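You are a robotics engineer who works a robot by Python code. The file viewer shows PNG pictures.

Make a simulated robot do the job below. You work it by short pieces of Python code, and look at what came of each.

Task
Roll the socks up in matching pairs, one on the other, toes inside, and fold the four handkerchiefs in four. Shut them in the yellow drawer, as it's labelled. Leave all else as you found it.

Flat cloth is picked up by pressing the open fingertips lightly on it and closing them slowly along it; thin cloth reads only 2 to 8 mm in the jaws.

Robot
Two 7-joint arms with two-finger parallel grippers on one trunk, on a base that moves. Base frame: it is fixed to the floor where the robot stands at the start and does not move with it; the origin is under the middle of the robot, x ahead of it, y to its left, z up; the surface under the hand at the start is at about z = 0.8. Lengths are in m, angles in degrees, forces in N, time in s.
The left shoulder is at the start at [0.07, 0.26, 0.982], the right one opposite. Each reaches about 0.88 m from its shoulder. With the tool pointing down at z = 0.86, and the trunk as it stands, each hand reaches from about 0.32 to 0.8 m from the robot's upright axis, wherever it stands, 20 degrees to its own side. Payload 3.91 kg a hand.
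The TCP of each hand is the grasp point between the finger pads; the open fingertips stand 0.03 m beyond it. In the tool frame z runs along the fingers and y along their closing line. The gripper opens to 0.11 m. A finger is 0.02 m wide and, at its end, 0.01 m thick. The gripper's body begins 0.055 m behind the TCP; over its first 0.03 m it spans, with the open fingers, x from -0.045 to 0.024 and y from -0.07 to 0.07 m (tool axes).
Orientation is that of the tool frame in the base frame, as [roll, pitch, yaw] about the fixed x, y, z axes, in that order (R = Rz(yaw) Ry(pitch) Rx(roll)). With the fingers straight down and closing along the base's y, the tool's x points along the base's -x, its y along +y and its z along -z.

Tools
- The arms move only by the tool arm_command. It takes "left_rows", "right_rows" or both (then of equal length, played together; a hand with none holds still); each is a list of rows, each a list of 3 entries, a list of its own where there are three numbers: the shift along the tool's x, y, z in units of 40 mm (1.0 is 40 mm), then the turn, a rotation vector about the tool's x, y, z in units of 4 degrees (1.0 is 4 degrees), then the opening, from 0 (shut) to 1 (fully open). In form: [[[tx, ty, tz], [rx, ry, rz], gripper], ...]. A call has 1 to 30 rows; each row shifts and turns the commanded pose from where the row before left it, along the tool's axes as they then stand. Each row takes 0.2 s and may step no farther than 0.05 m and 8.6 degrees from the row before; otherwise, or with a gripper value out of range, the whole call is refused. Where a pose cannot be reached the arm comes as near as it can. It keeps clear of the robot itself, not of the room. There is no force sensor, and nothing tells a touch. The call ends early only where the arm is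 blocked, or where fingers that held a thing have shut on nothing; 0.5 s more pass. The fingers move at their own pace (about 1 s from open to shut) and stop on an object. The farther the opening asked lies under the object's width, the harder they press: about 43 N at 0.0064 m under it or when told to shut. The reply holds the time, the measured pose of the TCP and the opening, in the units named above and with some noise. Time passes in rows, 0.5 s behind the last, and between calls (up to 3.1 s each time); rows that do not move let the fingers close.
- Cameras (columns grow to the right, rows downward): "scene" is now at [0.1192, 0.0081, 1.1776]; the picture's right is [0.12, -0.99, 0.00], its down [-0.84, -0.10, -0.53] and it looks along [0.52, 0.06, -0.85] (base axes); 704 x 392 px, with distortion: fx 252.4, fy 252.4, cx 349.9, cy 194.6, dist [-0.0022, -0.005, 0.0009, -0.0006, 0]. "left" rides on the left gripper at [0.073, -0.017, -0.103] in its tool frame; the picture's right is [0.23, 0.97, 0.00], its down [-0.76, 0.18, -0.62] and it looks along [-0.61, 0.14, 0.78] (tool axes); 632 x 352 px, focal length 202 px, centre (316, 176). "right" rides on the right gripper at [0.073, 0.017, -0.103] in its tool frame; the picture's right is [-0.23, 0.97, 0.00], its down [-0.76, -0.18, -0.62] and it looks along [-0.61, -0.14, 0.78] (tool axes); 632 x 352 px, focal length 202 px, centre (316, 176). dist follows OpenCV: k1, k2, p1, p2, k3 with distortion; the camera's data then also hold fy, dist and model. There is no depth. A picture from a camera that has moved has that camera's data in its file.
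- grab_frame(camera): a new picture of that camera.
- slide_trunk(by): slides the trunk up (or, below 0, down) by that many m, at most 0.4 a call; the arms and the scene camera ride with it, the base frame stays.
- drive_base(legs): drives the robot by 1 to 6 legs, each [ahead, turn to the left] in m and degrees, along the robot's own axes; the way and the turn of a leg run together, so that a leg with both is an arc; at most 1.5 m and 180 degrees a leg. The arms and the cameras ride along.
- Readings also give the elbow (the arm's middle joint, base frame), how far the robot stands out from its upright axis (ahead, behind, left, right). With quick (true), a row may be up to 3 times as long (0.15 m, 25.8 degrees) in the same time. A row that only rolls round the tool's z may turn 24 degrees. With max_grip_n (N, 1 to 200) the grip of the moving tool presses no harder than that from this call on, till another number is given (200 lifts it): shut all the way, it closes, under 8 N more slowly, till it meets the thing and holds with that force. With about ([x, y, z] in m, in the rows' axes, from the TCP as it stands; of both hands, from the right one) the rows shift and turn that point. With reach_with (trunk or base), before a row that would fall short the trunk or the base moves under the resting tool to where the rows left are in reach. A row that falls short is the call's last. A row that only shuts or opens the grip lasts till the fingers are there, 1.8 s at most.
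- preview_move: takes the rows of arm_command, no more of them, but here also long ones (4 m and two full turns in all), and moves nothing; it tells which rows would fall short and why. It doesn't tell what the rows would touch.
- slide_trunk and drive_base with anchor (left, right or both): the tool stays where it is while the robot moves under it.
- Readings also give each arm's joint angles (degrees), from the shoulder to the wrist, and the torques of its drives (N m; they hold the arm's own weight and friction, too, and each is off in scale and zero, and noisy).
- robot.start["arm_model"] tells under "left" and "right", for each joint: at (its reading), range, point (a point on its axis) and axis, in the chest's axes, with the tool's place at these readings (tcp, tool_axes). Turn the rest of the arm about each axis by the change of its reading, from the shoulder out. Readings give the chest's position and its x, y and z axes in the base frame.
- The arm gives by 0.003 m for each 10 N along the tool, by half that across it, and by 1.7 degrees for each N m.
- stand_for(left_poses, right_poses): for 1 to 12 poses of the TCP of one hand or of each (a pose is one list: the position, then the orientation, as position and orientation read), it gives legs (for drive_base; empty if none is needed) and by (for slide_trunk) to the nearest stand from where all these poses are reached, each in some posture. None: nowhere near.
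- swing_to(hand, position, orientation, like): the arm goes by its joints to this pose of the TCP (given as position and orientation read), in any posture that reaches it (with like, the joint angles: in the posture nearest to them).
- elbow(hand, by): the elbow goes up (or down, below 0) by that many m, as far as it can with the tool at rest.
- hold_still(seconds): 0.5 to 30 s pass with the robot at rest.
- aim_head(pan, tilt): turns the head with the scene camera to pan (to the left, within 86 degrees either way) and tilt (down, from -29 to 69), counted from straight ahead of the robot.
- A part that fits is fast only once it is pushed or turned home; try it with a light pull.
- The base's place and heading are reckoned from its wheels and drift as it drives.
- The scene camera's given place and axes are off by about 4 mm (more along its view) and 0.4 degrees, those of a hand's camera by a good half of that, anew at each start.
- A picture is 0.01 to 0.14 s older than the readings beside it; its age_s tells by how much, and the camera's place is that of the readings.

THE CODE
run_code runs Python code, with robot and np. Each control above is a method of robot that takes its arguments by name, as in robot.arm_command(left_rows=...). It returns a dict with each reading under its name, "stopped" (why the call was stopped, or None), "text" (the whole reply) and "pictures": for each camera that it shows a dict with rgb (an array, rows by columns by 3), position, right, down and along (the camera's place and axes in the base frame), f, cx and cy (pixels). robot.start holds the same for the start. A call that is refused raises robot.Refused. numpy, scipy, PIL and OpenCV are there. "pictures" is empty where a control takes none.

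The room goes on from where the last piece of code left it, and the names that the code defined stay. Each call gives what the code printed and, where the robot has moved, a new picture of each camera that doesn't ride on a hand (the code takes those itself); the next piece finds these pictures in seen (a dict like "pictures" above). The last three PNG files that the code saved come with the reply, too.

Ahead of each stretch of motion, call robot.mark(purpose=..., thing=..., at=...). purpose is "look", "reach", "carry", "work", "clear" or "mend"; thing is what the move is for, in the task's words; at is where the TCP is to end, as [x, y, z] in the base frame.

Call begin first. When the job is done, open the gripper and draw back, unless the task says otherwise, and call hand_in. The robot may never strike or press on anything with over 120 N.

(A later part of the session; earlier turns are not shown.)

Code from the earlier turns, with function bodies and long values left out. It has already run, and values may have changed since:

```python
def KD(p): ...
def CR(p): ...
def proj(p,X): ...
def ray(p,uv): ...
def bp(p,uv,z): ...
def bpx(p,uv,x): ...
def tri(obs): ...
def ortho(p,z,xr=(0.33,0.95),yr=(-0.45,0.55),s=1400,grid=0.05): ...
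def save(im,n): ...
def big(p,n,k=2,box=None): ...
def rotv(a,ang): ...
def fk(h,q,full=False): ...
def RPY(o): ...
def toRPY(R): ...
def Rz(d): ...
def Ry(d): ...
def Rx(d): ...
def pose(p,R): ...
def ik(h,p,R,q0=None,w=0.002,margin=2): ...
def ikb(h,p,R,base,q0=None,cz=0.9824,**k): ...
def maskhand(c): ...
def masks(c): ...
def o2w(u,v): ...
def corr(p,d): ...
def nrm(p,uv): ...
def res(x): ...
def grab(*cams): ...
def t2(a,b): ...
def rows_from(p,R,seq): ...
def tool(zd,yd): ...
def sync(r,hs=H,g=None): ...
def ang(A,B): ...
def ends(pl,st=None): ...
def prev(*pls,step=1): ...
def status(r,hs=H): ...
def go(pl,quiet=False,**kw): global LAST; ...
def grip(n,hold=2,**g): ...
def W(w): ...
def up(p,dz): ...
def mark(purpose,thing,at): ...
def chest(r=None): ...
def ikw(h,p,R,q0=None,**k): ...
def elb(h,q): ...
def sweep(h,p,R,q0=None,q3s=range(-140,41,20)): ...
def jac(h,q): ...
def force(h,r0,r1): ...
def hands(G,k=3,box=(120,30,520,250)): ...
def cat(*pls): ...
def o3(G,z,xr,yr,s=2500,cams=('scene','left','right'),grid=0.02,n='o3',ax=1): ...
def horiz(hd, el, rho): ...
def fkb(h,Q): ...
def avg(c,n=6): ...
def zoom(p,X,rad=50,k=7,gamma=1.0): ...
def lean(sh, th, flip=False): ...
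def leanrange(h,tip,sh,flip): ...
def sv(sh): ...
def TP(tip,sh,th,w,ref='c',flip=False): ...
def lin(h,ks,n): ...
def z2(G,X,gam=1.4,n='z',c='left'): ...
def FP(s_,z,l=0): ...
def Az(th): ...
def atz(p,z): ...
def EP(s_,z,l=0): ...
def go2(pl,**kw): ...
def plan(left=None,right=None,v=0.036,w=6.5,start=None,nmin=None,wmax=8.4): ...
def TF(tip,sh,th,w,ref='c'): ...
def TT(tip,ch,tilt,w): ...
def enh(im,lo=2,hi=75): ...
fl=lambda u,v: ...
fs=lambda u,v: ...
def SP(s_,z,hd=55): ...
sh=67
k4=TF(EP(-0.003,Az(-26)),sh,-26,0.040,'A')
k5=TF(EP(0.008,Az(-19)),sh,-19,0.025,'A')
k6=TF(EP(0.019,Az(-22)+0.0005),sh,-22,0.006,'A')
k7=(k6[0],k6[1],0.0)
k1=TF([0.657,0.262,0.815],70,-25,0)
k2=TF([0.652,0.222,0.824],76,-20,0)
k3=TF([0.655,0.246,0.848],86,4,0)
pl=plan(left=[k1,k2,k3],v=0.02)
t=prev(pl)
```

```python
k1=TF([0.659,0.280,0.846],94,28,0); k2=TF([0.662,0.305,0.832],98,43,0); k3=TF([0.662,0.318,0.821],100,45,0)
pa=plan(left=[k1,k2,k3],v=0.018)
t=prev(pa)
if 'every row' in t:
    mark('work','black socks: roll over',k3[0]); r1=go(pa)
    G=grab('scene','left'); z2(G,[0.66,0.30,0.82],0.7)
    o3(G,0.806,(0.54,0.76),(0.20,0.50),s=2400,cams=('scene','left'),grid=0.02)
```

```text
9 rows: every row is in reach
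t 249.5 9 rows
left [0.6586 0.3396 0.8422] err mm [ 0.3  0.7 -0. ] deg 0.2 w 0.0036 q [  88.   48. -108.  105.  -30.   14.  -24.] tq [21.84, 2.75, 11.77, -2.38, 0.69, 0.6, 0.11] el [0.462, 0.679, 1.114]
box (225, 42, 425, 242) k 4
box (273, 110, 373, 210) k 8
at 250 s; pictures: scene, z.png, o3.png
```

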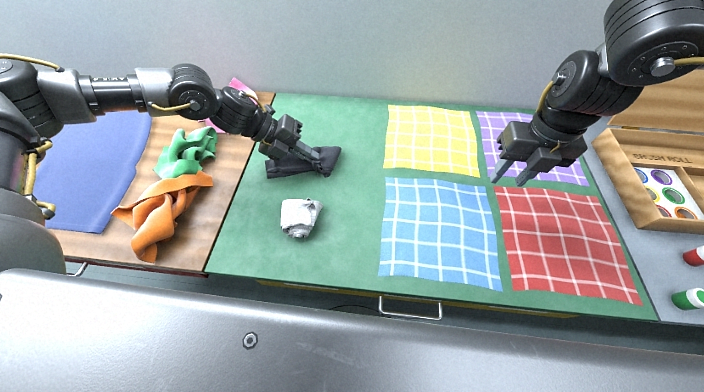

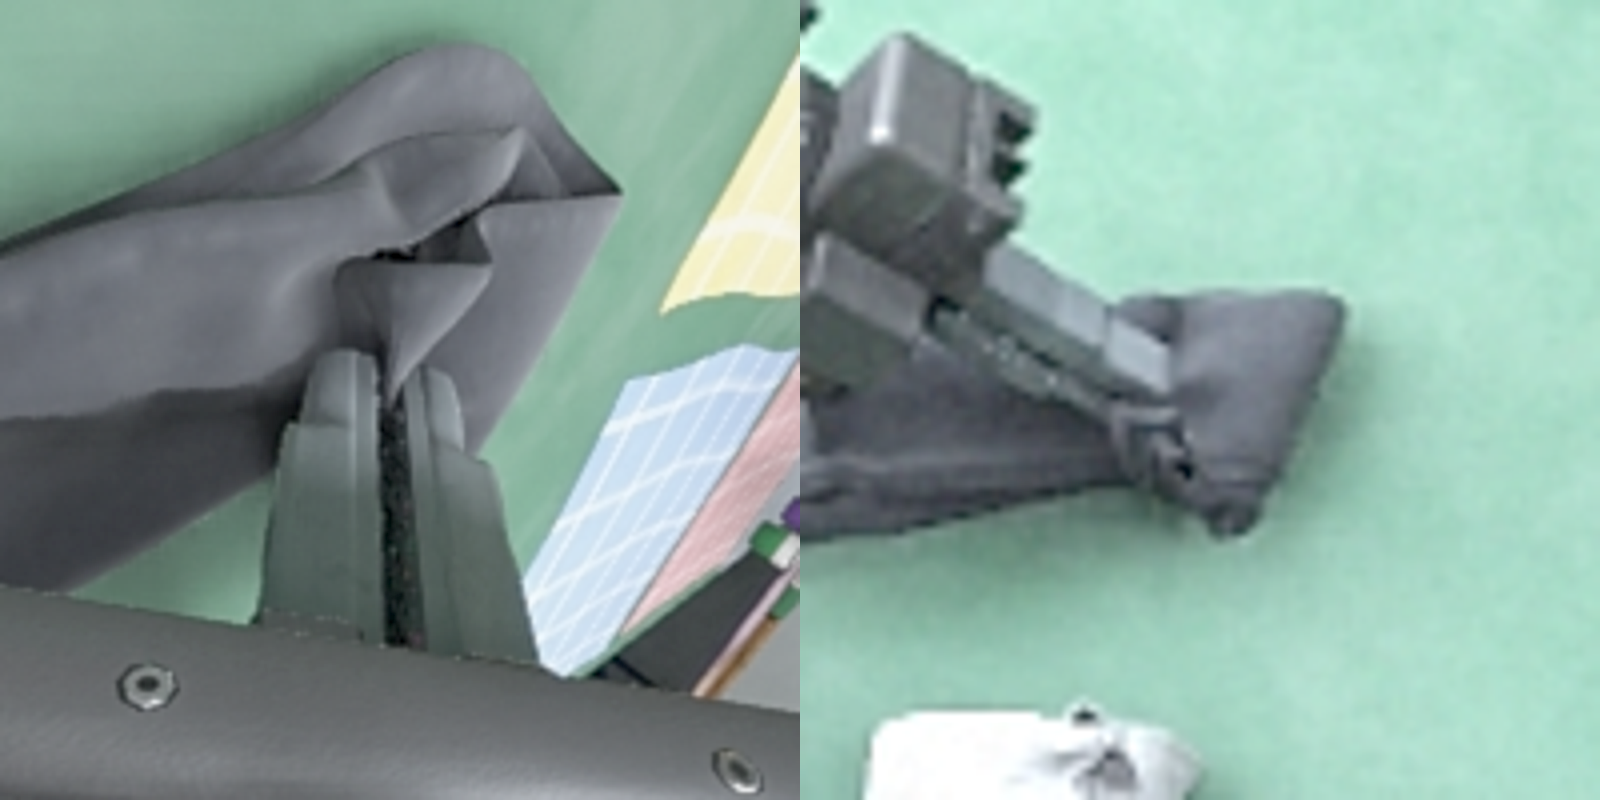

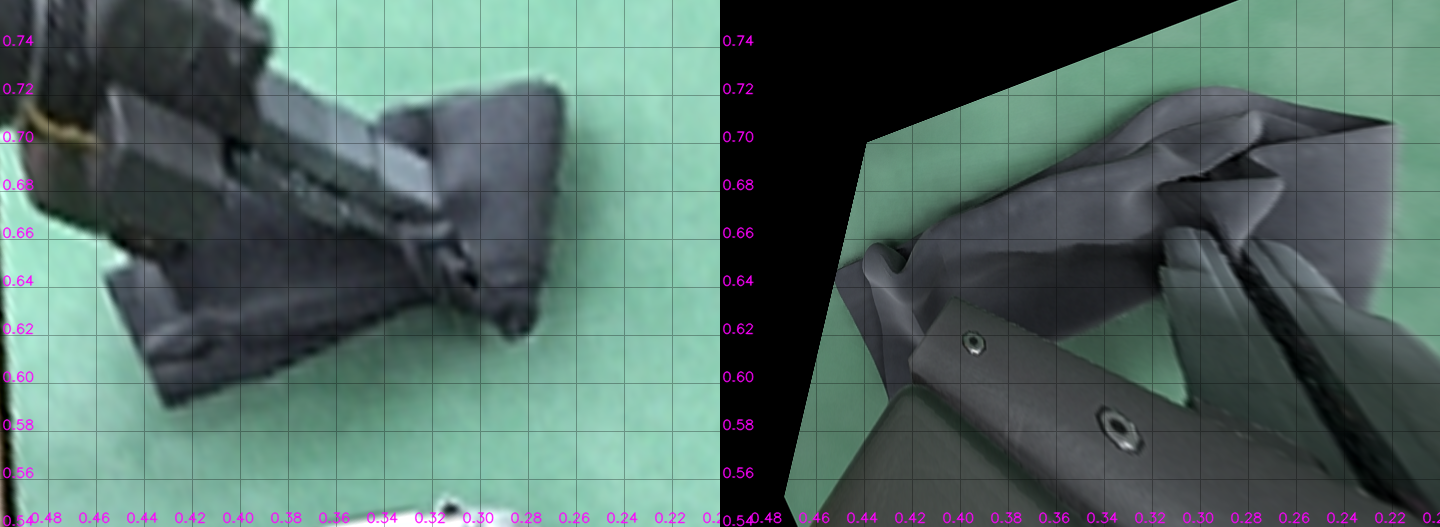

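```python
Ls=avg('left',6); Ss=avg('scene',8)
print(tri([(Ls,(225+620/4-.5,42+192/4-.5)),(Ss,(273+540/8-.5,110+300/8-.5))]))
Rr=avg('right',6)
a=zoom(Ls,[0.67,0.30,0.82],80,5,0.7); b=zoom(Ss,[0.66,0.30,0.82],25,16,0.7)
save(np.hstack([enh(a,1,70),enh(b,1,60)]),'z'); save(Rr['rgb'],'r')
```

```text
(array([0.7091, 0.264 , 0.8244]), [2.0539844395844176, 0.588635666178892])
box (250, 51, 410, 211) k 5
box (298, 135, 348, 185) k 16
at 250 s; pictures: z.png, r.png
```

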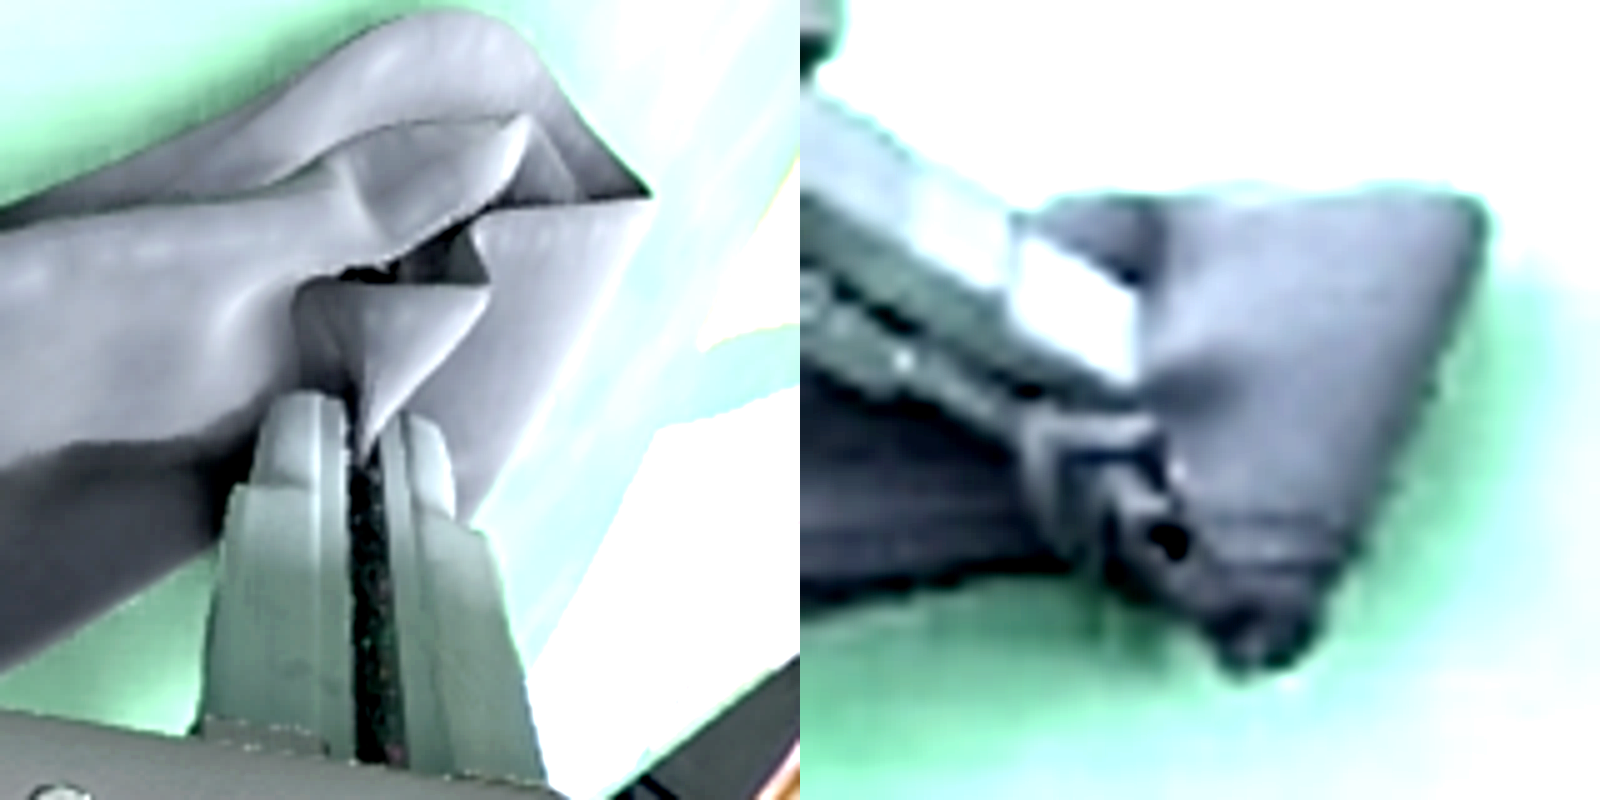

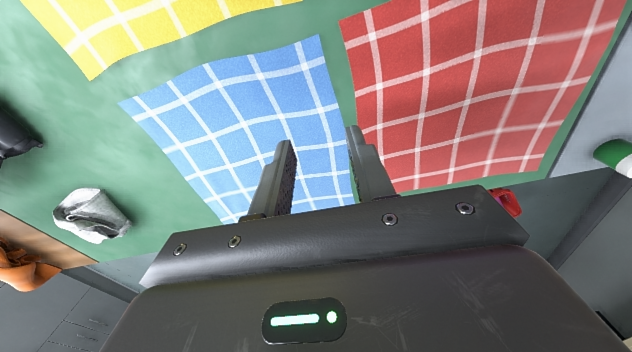

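```python
Pk=np.array([0.662,0.316,0])
r_=[TF(Pk+[0,0,0.825],100,28,0.014,'A'),TF(Pk+[0,-0.002,0.822],100,5,0.032,'A'),TF(Pk+[0,-0.004,0.816],100,-9,0.042,'A')]
pb=plan(left=r_,v=0.02)
t=prev(pb)
if 'every row' in t:
    mark('clear','black socks',r_[-1][0]); r1=go(pb)
    G=grab('scene','left'); z2(G,[0.66,0.32,0.82],0.7)
    o3(G,0.806,(0.54,0.76),(0.20,0.50),s=2400,cams=('scene','left'),grid=0.02)
```

```text
10 rows: every row is in reach
t 252.0 10 rows
left [0.6596 0.3281 0.8491] err mm [0.4 0.3 0.2] deg 0.2 w 0.0416 q [ 105.   12. -121.   96.  -70.   12.   -2.] tq [25.2, 2.87, 8.82, -3.37, -0.39, 0.05, 0.05] el [0.563, 0.475, 1.215]
box (229, 48, 429, 248) k 4
box (265, 109, 365, 209) k 8
at 252 s; pictures: scene, z.png, o3.png
```

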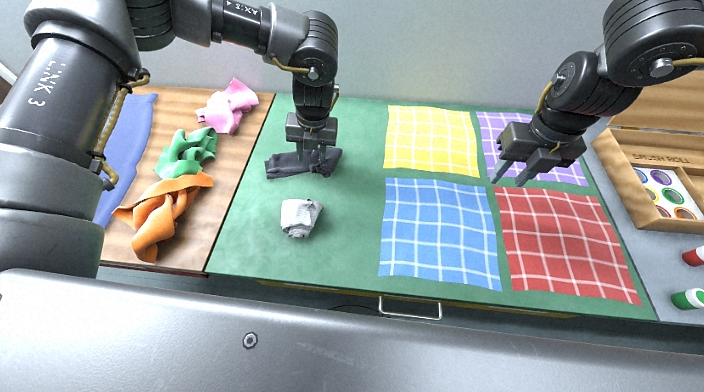

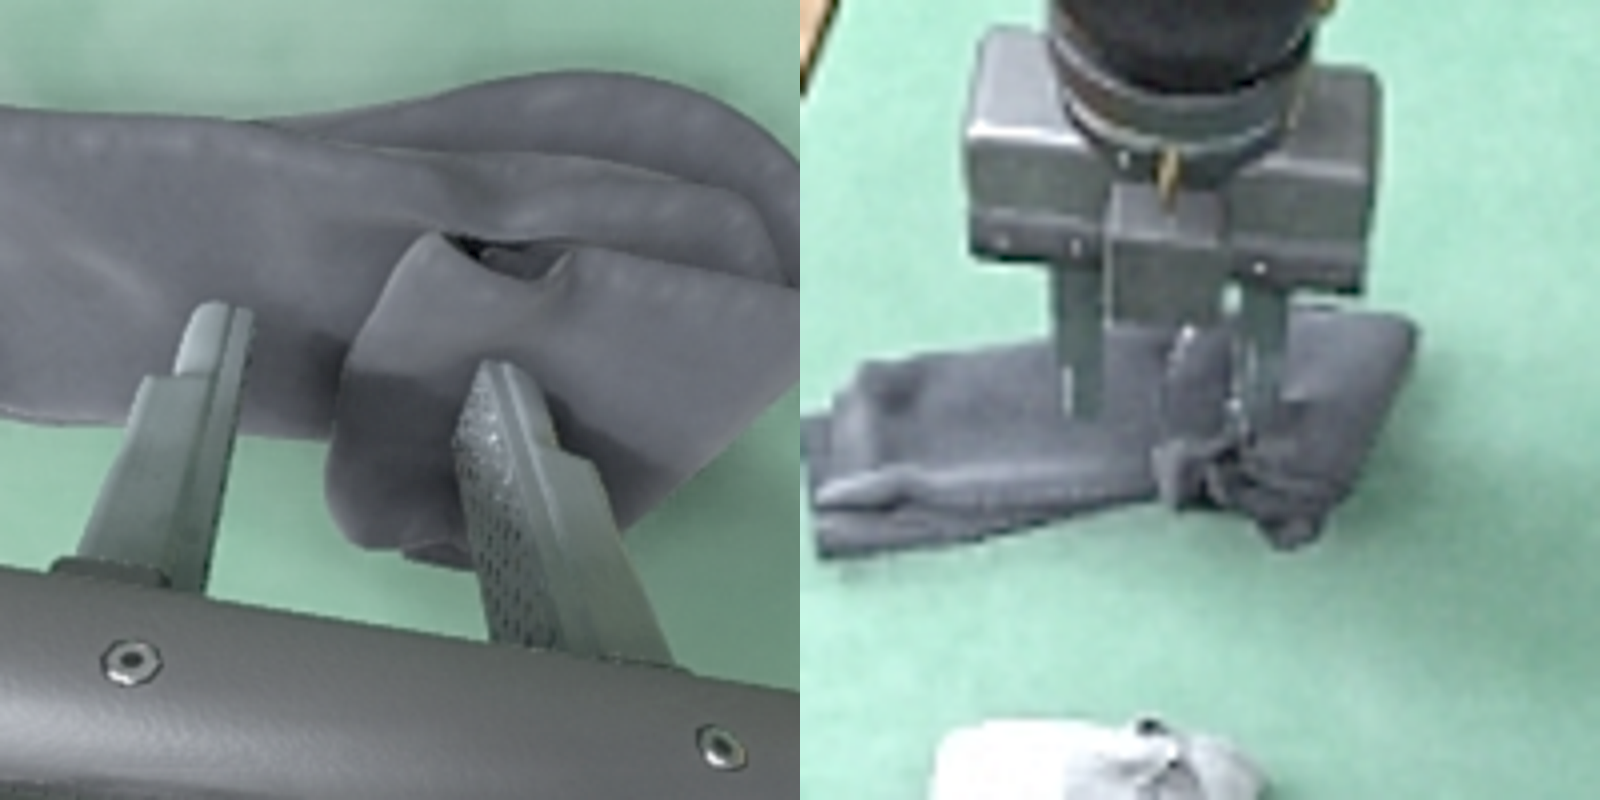

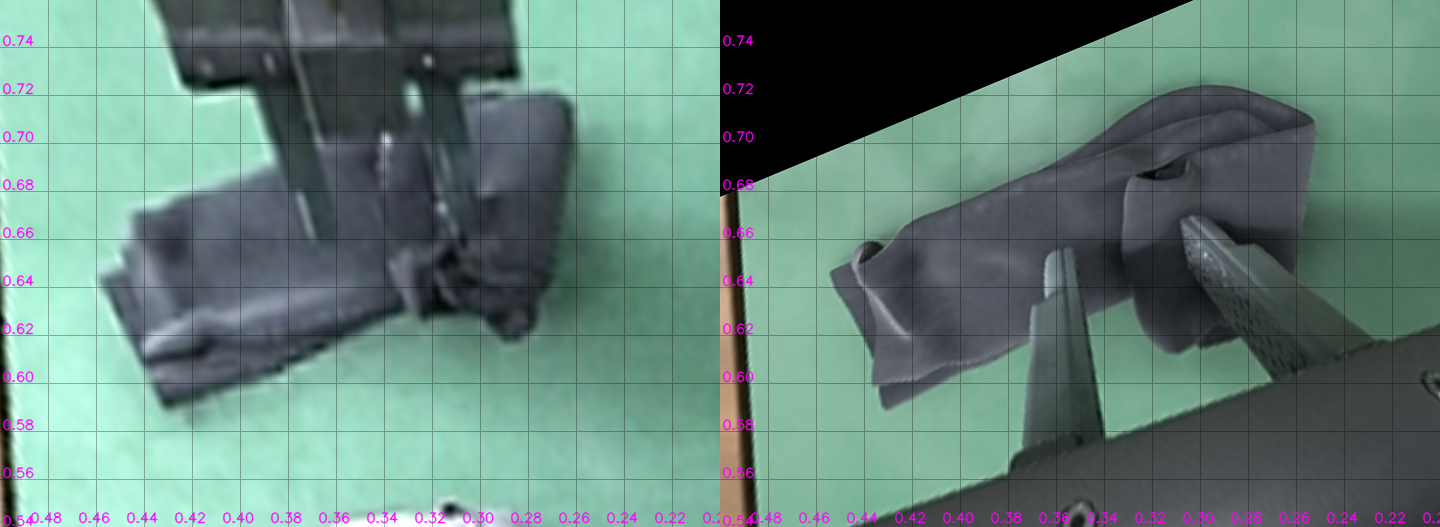

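```python
E=np.array([0.622,0.442,0]); sh=110
k1=TF([0.660,0.318,0.832],101,-8,0.042,'A')
k2=TF(EP(-0.04,0.838),107,0,0.040,'A')
k3=TF(EP(-0.016,0.822),sh,2,0.038,'A')
pl=plan(left=[k1,k2,k3],v=0.022)
t=prev(pl)
if 'every row' in t:
    mark('reach','black socks, cuffs',k3[0]); r0=go(pl)
    Ls=avg('left',5); Ss=avg('scene',6); G={'left':Ls,'scene':Ss}
    z2(G,EP(-0.01,0.805),0.7)
    o3(G,0.804,(0.54,0.76),(0.20,0.50),s=2400,cams=('scene','left'),grid=0.02)
```

```text
8 rows: every row is in reach
t 254.1 8 rows
left [0.6211 0.4462 0.8512] err mm [ 0.5  0.4 -0.1] deg 0.1 w 0.0376 q [ 107.   38. -122.  111.  -64.    5.   -2.] tq [22.4, -0.37, 9.64, -3.26, -0.19, 0.14, 0.16] el [0.494, 0.632, 1.211]
box (228, 35, 428, 235) k 4
box (221, 117, 321, 217) k 8
at 254 s; pictures: scene, z.png, o3.png
```

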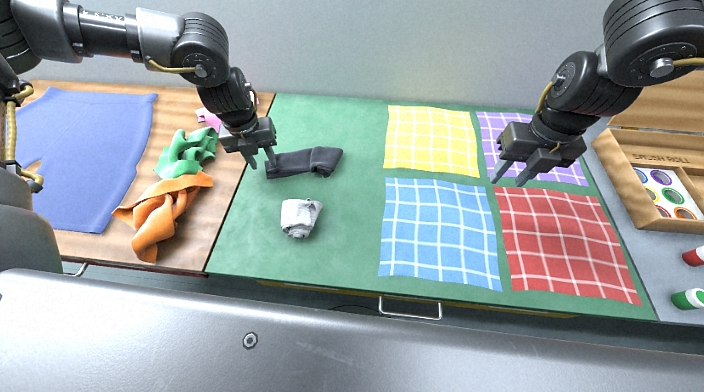

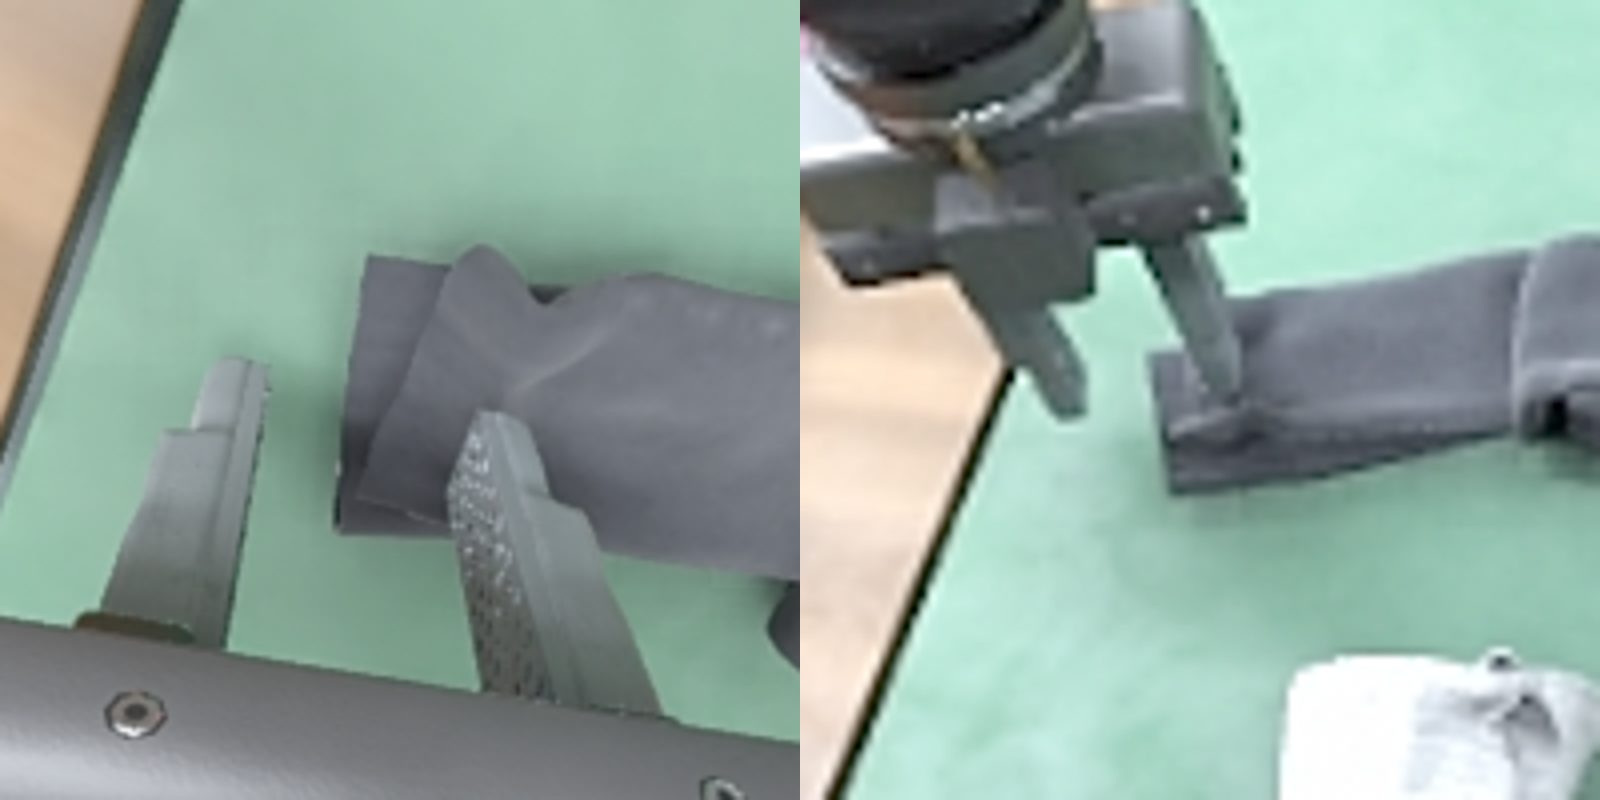

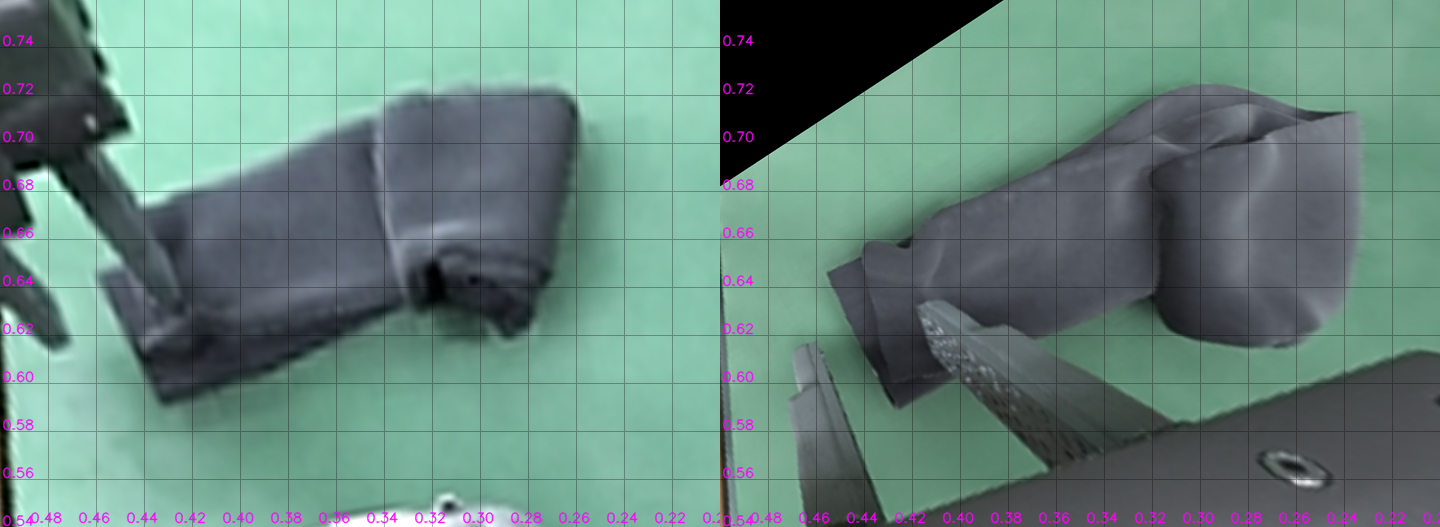

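```python
E=np.array([0.622,0.443,0]); sh=114
k1=TF(EP(-0.021,0.809),sh,3,0.035,'A')
k2=TF(EP(-0.021,0.8035),sh,3,0.033,'A')
k3=TF(EP(-0.021,0.8038),sh,7,0.014,'A')
k4=TF(EP(-0.020,0.8040),sh,7,0.0,'A')
pl=lin('left',[k1,k2,k3,k4,k4],[2,2,4,3,1])
t=prev(pl)
if 'every row' in t:
    mark('work','black socks: pinch both cuffs',k4[0]); r1=go(pl)
    G=grab('scene','left'); z2(G,EP(-0.02,0.805),0.7)
```

```text
12 rows: every row is in reach
t 256.8 12 rows
left [0.6295 0.428  0.8349] err mm [ 0.9 -0.1  1.1] deg 0.4 w 0.0026 q [ 103.   38. -120.  110.  -60.    3.    0.] tq [21.37, 0.7, 9.14, -2.9, 0.08, -0.1, 0.16] el [0.495, 0.636, 1.192]
box (213, 42, 413, 242) k 4
box (224, 116, 324, 216) k 8
at 257 s; pictures: scene, z.png
```

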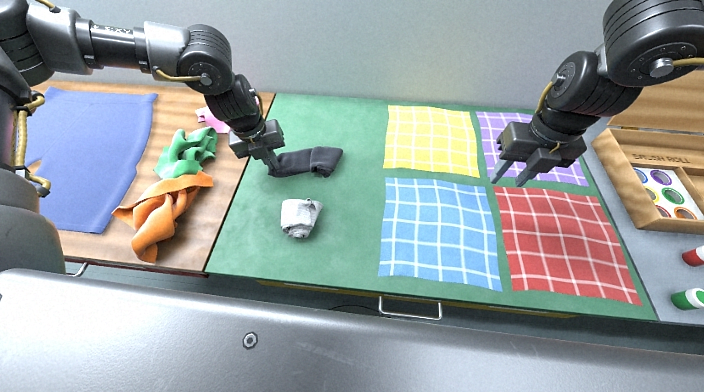

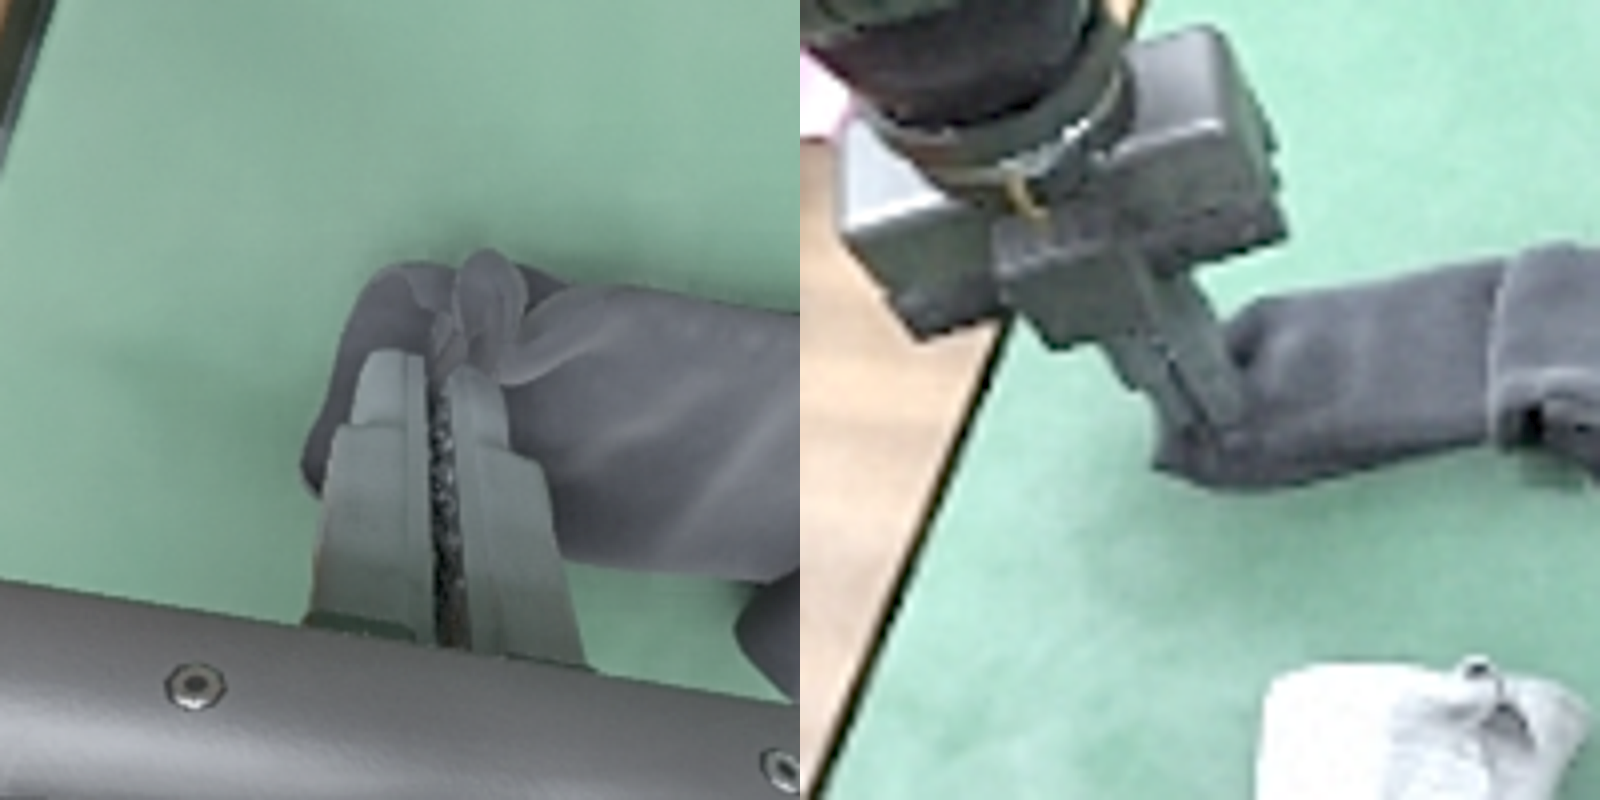

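```python
k1=TF([0.635,0.410,0.826],111,0,0); k2=TF([0.646,0.375,0.850],106,-12,0)
pl=plan(left=[k1,k2],v=0.02)
t=prev(pl)
if 'every row' in t:
    mark('work','black socks: wrap the cuffs round the roll',k2[0]); r1=go(pl)
    G=grab('scene','left'); z2(G,[0.646,0.37,0.83],0.7)
```

```text
6 rows: every row is in reach
t 258.5 6 rows
left [0.6477 0.3695 0.8798] err mm [-0.   0.5  0.5] deg 0.4 w 0.0026 q [ 109.   16. -122.  100.  -74.   15.    3.] tq [24.41, 2.63, 8.22, -3.58, -0.43, 0.02, 0.15] el [0.55, 0.5, 1.241]
box (224, 34, 424, 234) k 4
box (244, 108, 344, 208) k 8
at 259 s; pictures: scene, z.png
```

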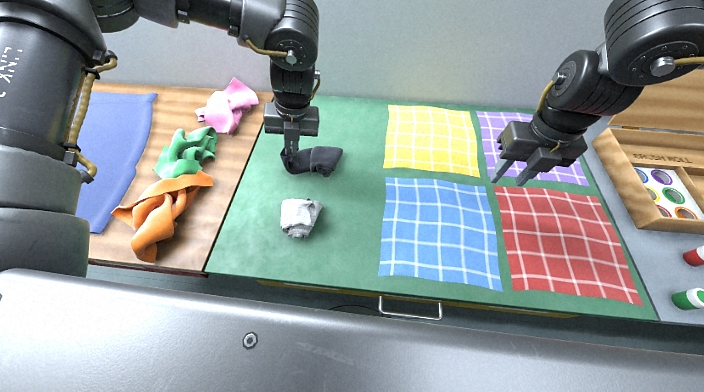

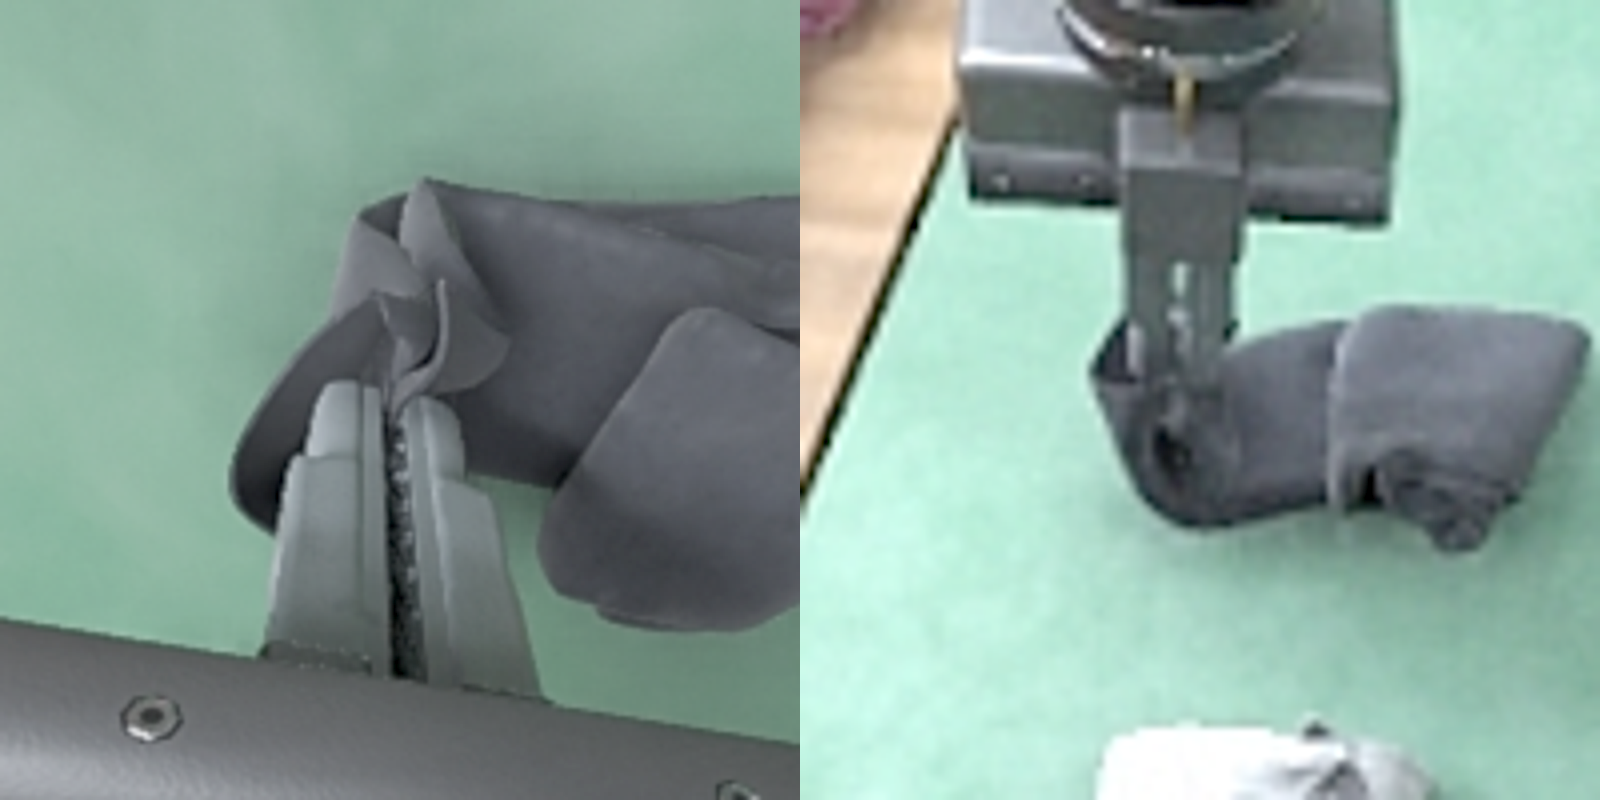

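```python
k3=TF([0.660,0.325,0.860],101,-27,0); k4=TF([0.666,0.285,0.849],97,-39,0); k5=TF([0.668,0.260,0.835],95,-43,0)
pl=plan(left=[k3,k4,k5],v=0.02)
t=prev(pl)
if 'every row' in t:
    mark('work','black socks: wrap the cuffs round the roll',k5[0]); r1=go(pl)
    G=grab('scene','left'); z2(G,[0.666,0.29,0.825],0.7)
```

```text
9 rows: left hand would fall short: row 7, 8, 9 (row 7: joint 2, 5 at its end (1 is at the shoulder); short by 0.008 m and 2.0 degrees; the last pose is in reach with the trunk moved by 0.2 m; with reach_with the robot looks for a place from which the rows are in reach)
at 259 s; pictures: scene
```

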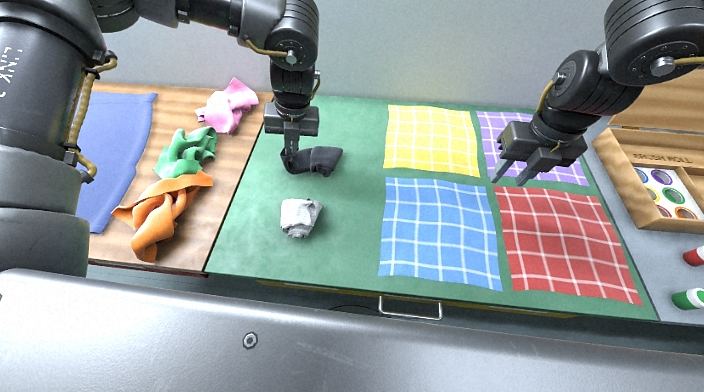

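```python
for l in (-36,-33,-30,-27):
    k3=TF([0.660,0.325,0.860],100,-24,0); k4=TF([0.666,0.285,0.849],95,l+2,0); k5=TF([0.668,0.260,0.834],92,l,0)
    pl=plan(left=[k3,k4,k5],v=0.02)
    t=prev(pl)
    if 'every row' in t: break
print(l)
if 'every row' in t:
    mark('work','black socks: wrap the cuffs round the roll',k5[0]); r1=go(pl)
    G=grab('scene','left'); z2(G,[0.666,0.29,0.825],0.7)
```

```text
9 rows: every row is in reach
-36
t 261.0 9 rows
left [0.6679 0.244  0.858 ] err mm [-0.7  1.6 -0.3] deg 0.3 w 0.0026 q [ 104.  -23. -138.   68.  -84.   29.  -13.] tq [24.63, 5.78, 3.45, -4.67, -0.9, -0.02, 0.13] el [0.54, 0.253, 1.195]
box (193, 23, 393, 223) k 4
box (277, 107, 377, 207) k 8
at 261 s; pictures: scene, z.png
```

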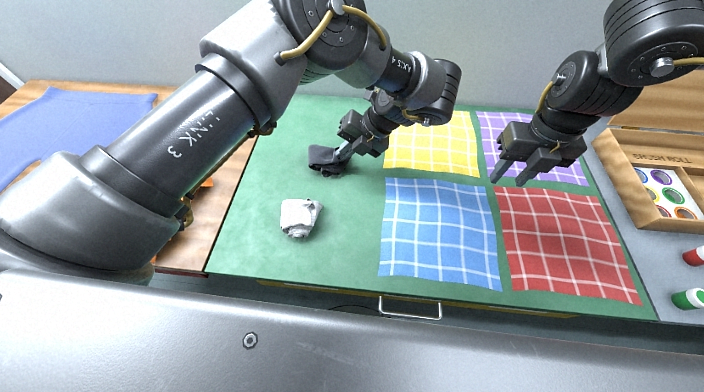

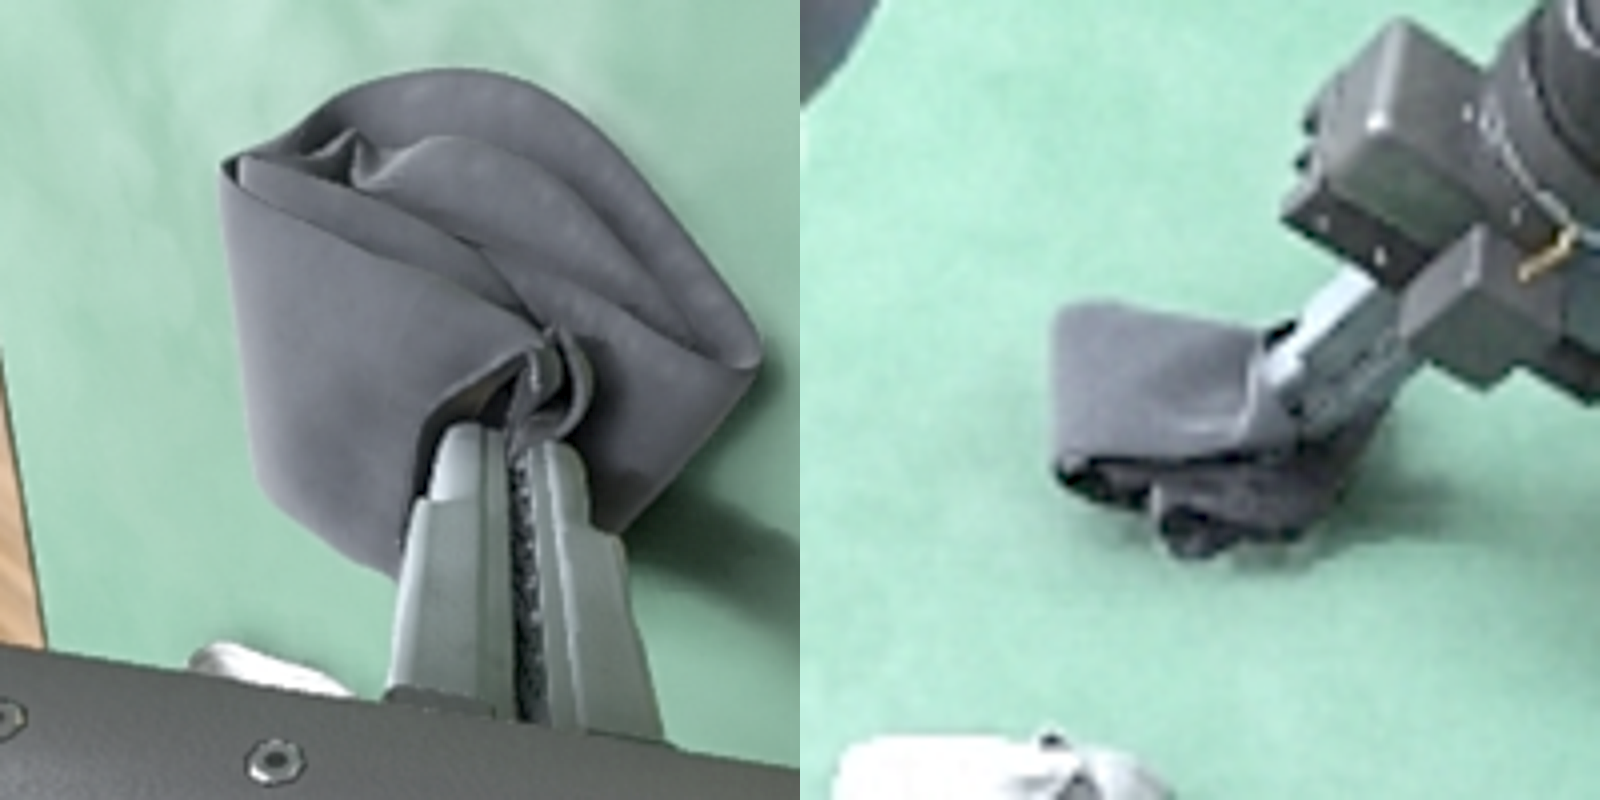

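```python
Ls=avg('left',5); Ss=avg('scene',8)
fl=lambda u,v:(193+u/4-.5,23+v/4-.5); fs=lambda u,v:(277+(u-800)/8-.5,107+v/8-.5)
print('front top far',tri([(Ls,fl(222,165)),(Ss,fs(1060,305))]))
print('front top near',tri([(Ls,fl(262,490)),(Ss,fs(1055,465))]))
for z in (0.803,0.81,0.82): print(z,bp(Ls,fl(760,362),z).round(3),bp(Ls,fl(630,530),z).round(3),bp(Ls,fl(450,70),z).round(3),bp(Ls,fl(315,120),z).round(3))
b=zoom(Ss,[0.66,0.29,0.82],25,16,0.7); Rr=avg('right',5); c=zoom(Rr,[0.66,0.29,0.82],50,8,0.7)
save(np.hstack([enh(b,1,60),enh(c,1,70)]),'z')
```

```text
front top far (array([0.6956, 0.3436, 0.8301]), [2.640035229571942, 0.7189920160720671])
front top near (array([0.6287, 0.3259, 0.8312]), [3.969127819480611, 1.5153084049201857])
0.803 [0.699 0.231 0.803] [0.655 0.241 0.803] [0.722 0.31  0.803] [0.703 0.344 0.803]
0.81 [0.701 0.23  0.81 ] [0.66  0.239 0.81 ] [0.723 0.305 0.81 ] [0.705 0.337 0.81 ]
0.82 [0.704 0.228 0.82 ] [0.665 0.236 0.82 ] [0.724 0.298 0.82 ] [0.708 0.327 0.82 ]
box (301, 135, 351, 185) k 16
box (-65, 78, 34, 178) k 8
at 261 s; pictures: z.png
```

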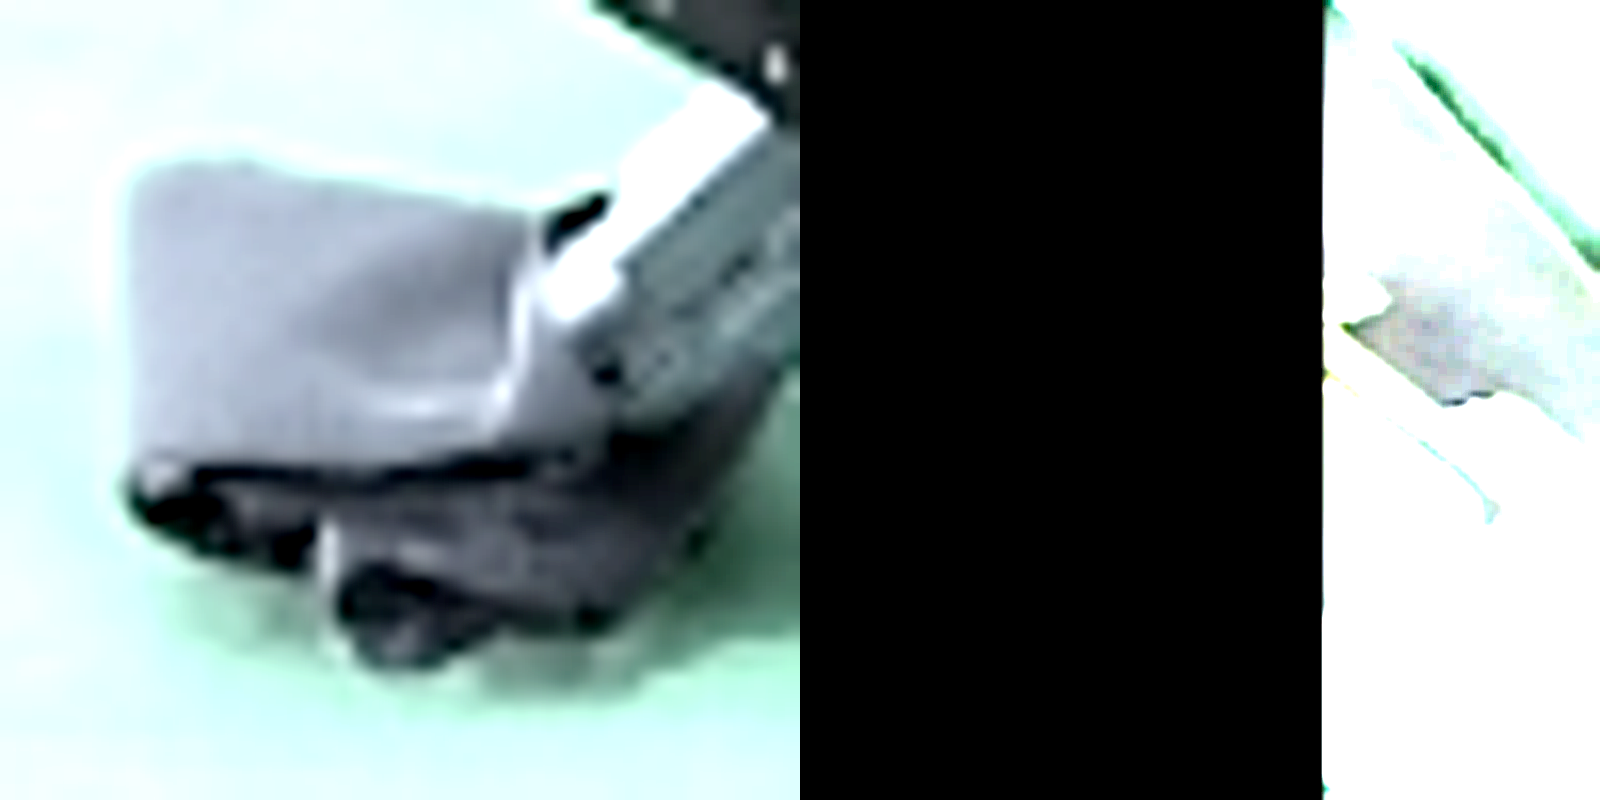

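```python
k1=TF([0.667,0.272,0.868],93,-28,0); k2=TF([0.666,0.280,0.897],94,-20,0)
pl=plan(left=[k1,k2],v=0.016)
t=prev(pl)
if 'every row' in t:
    mark('work','black socks: draw the wrap tight',k2[0]); r1=go(pl)
    G=grab('scene','left'); z2(G,[0.666,0.29,0.84],0.7)
```

```text
6 rows: every row is in reach
t 262.7 6 rows
left [0.6673 0.2692 0.9254] err mm [ 0.6 -0.6  0.2] deg 0.2 w 0.0026 q [ 116.   -6. -127.   86.  -75.   28.   -6.] tq [24.5, 5.76, 5.93, -5.09, -0.74, 0.15, 0.07] el [0.546, 0.359, 1.279]
box (224, 14, 424, 214) k 4
box (276, 103, 376, 203) k 8
at 263 s; pictures: scene, z.png
```

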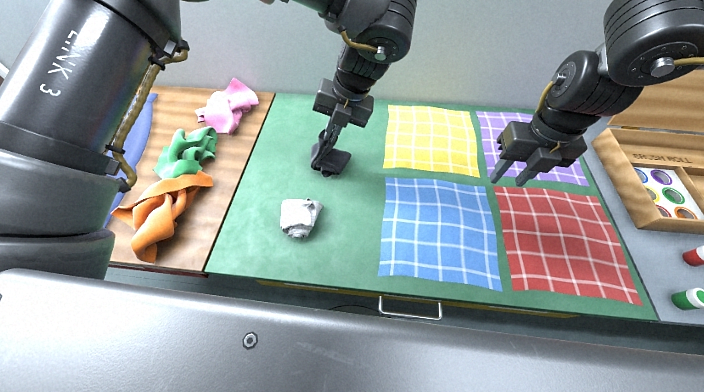

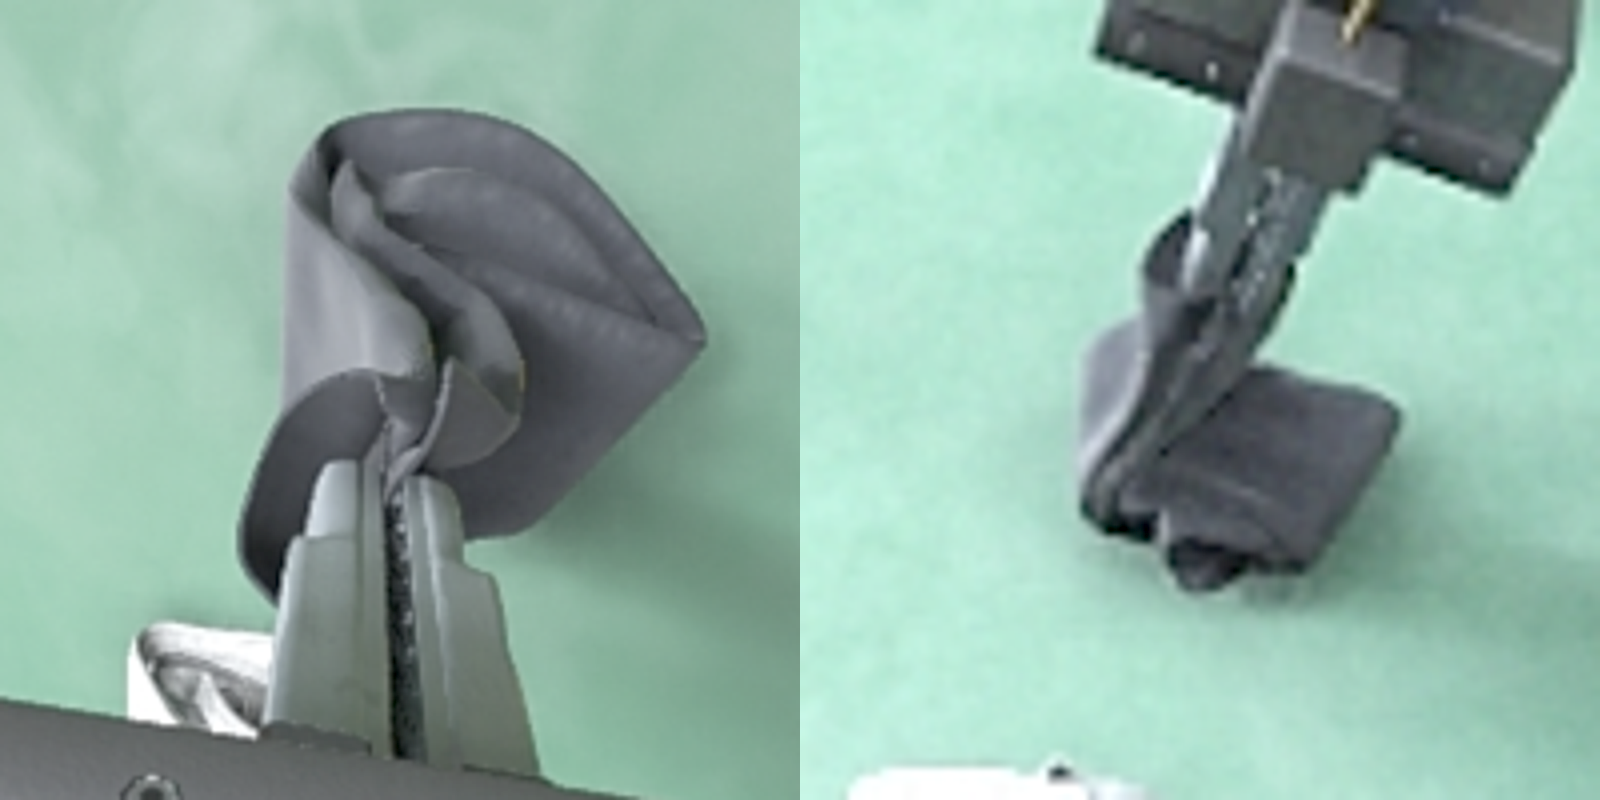

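```python
for l in (-34,-31,-28,-25):
    k3=TF([0.667,0.255,0.882],92,-27,0); k4=TF([0.667,0.238,0.856],90,l+1,0); k5=TF([0.667,0.232,0.828],88,l,0)
    pl=plan(left=[k3,k4,k5],v=0.016)
    t=prev(pl)
    if 'every row' in t: break
print(l)
if 'every row' in t:
    mark('work','black socks: wrap the cuffs round the roll',k5[0]); r1=go(pl)
    G=grab('scene','left'); z2(G,[0.666,0.27,0.825],0.7)
```

```text
8 rows: left hand would fall short: row 6, 8 (row 6: joint 2, 5 at its end (1 is at the shoulder); short by 0.007 m and 1.0 degrees; the last pose is in reach with the trunk moved by 0.2 m; with reach_with the robot looks for a place from which the rows are in reach)
8 rows: every row is in reach
-31
t 264.9 8 rows
left [0.6672 0.2171 0.8535] err mm [ 0.7  0.5 -0.2] deg 0.4 w 0.0026 q [ 105.  -24. -135.   69.  -80.   28.  -13.] tq [24.32, 5.75, 4.03, -4.93, -0.87, -0.08, 0.13] el [0.539, 0.252, 1.2]
box (177, 24, 377, 224) k 4
box (284, 108, 384, 208) k 8
at 265 s; pictures: scene, z.png
```

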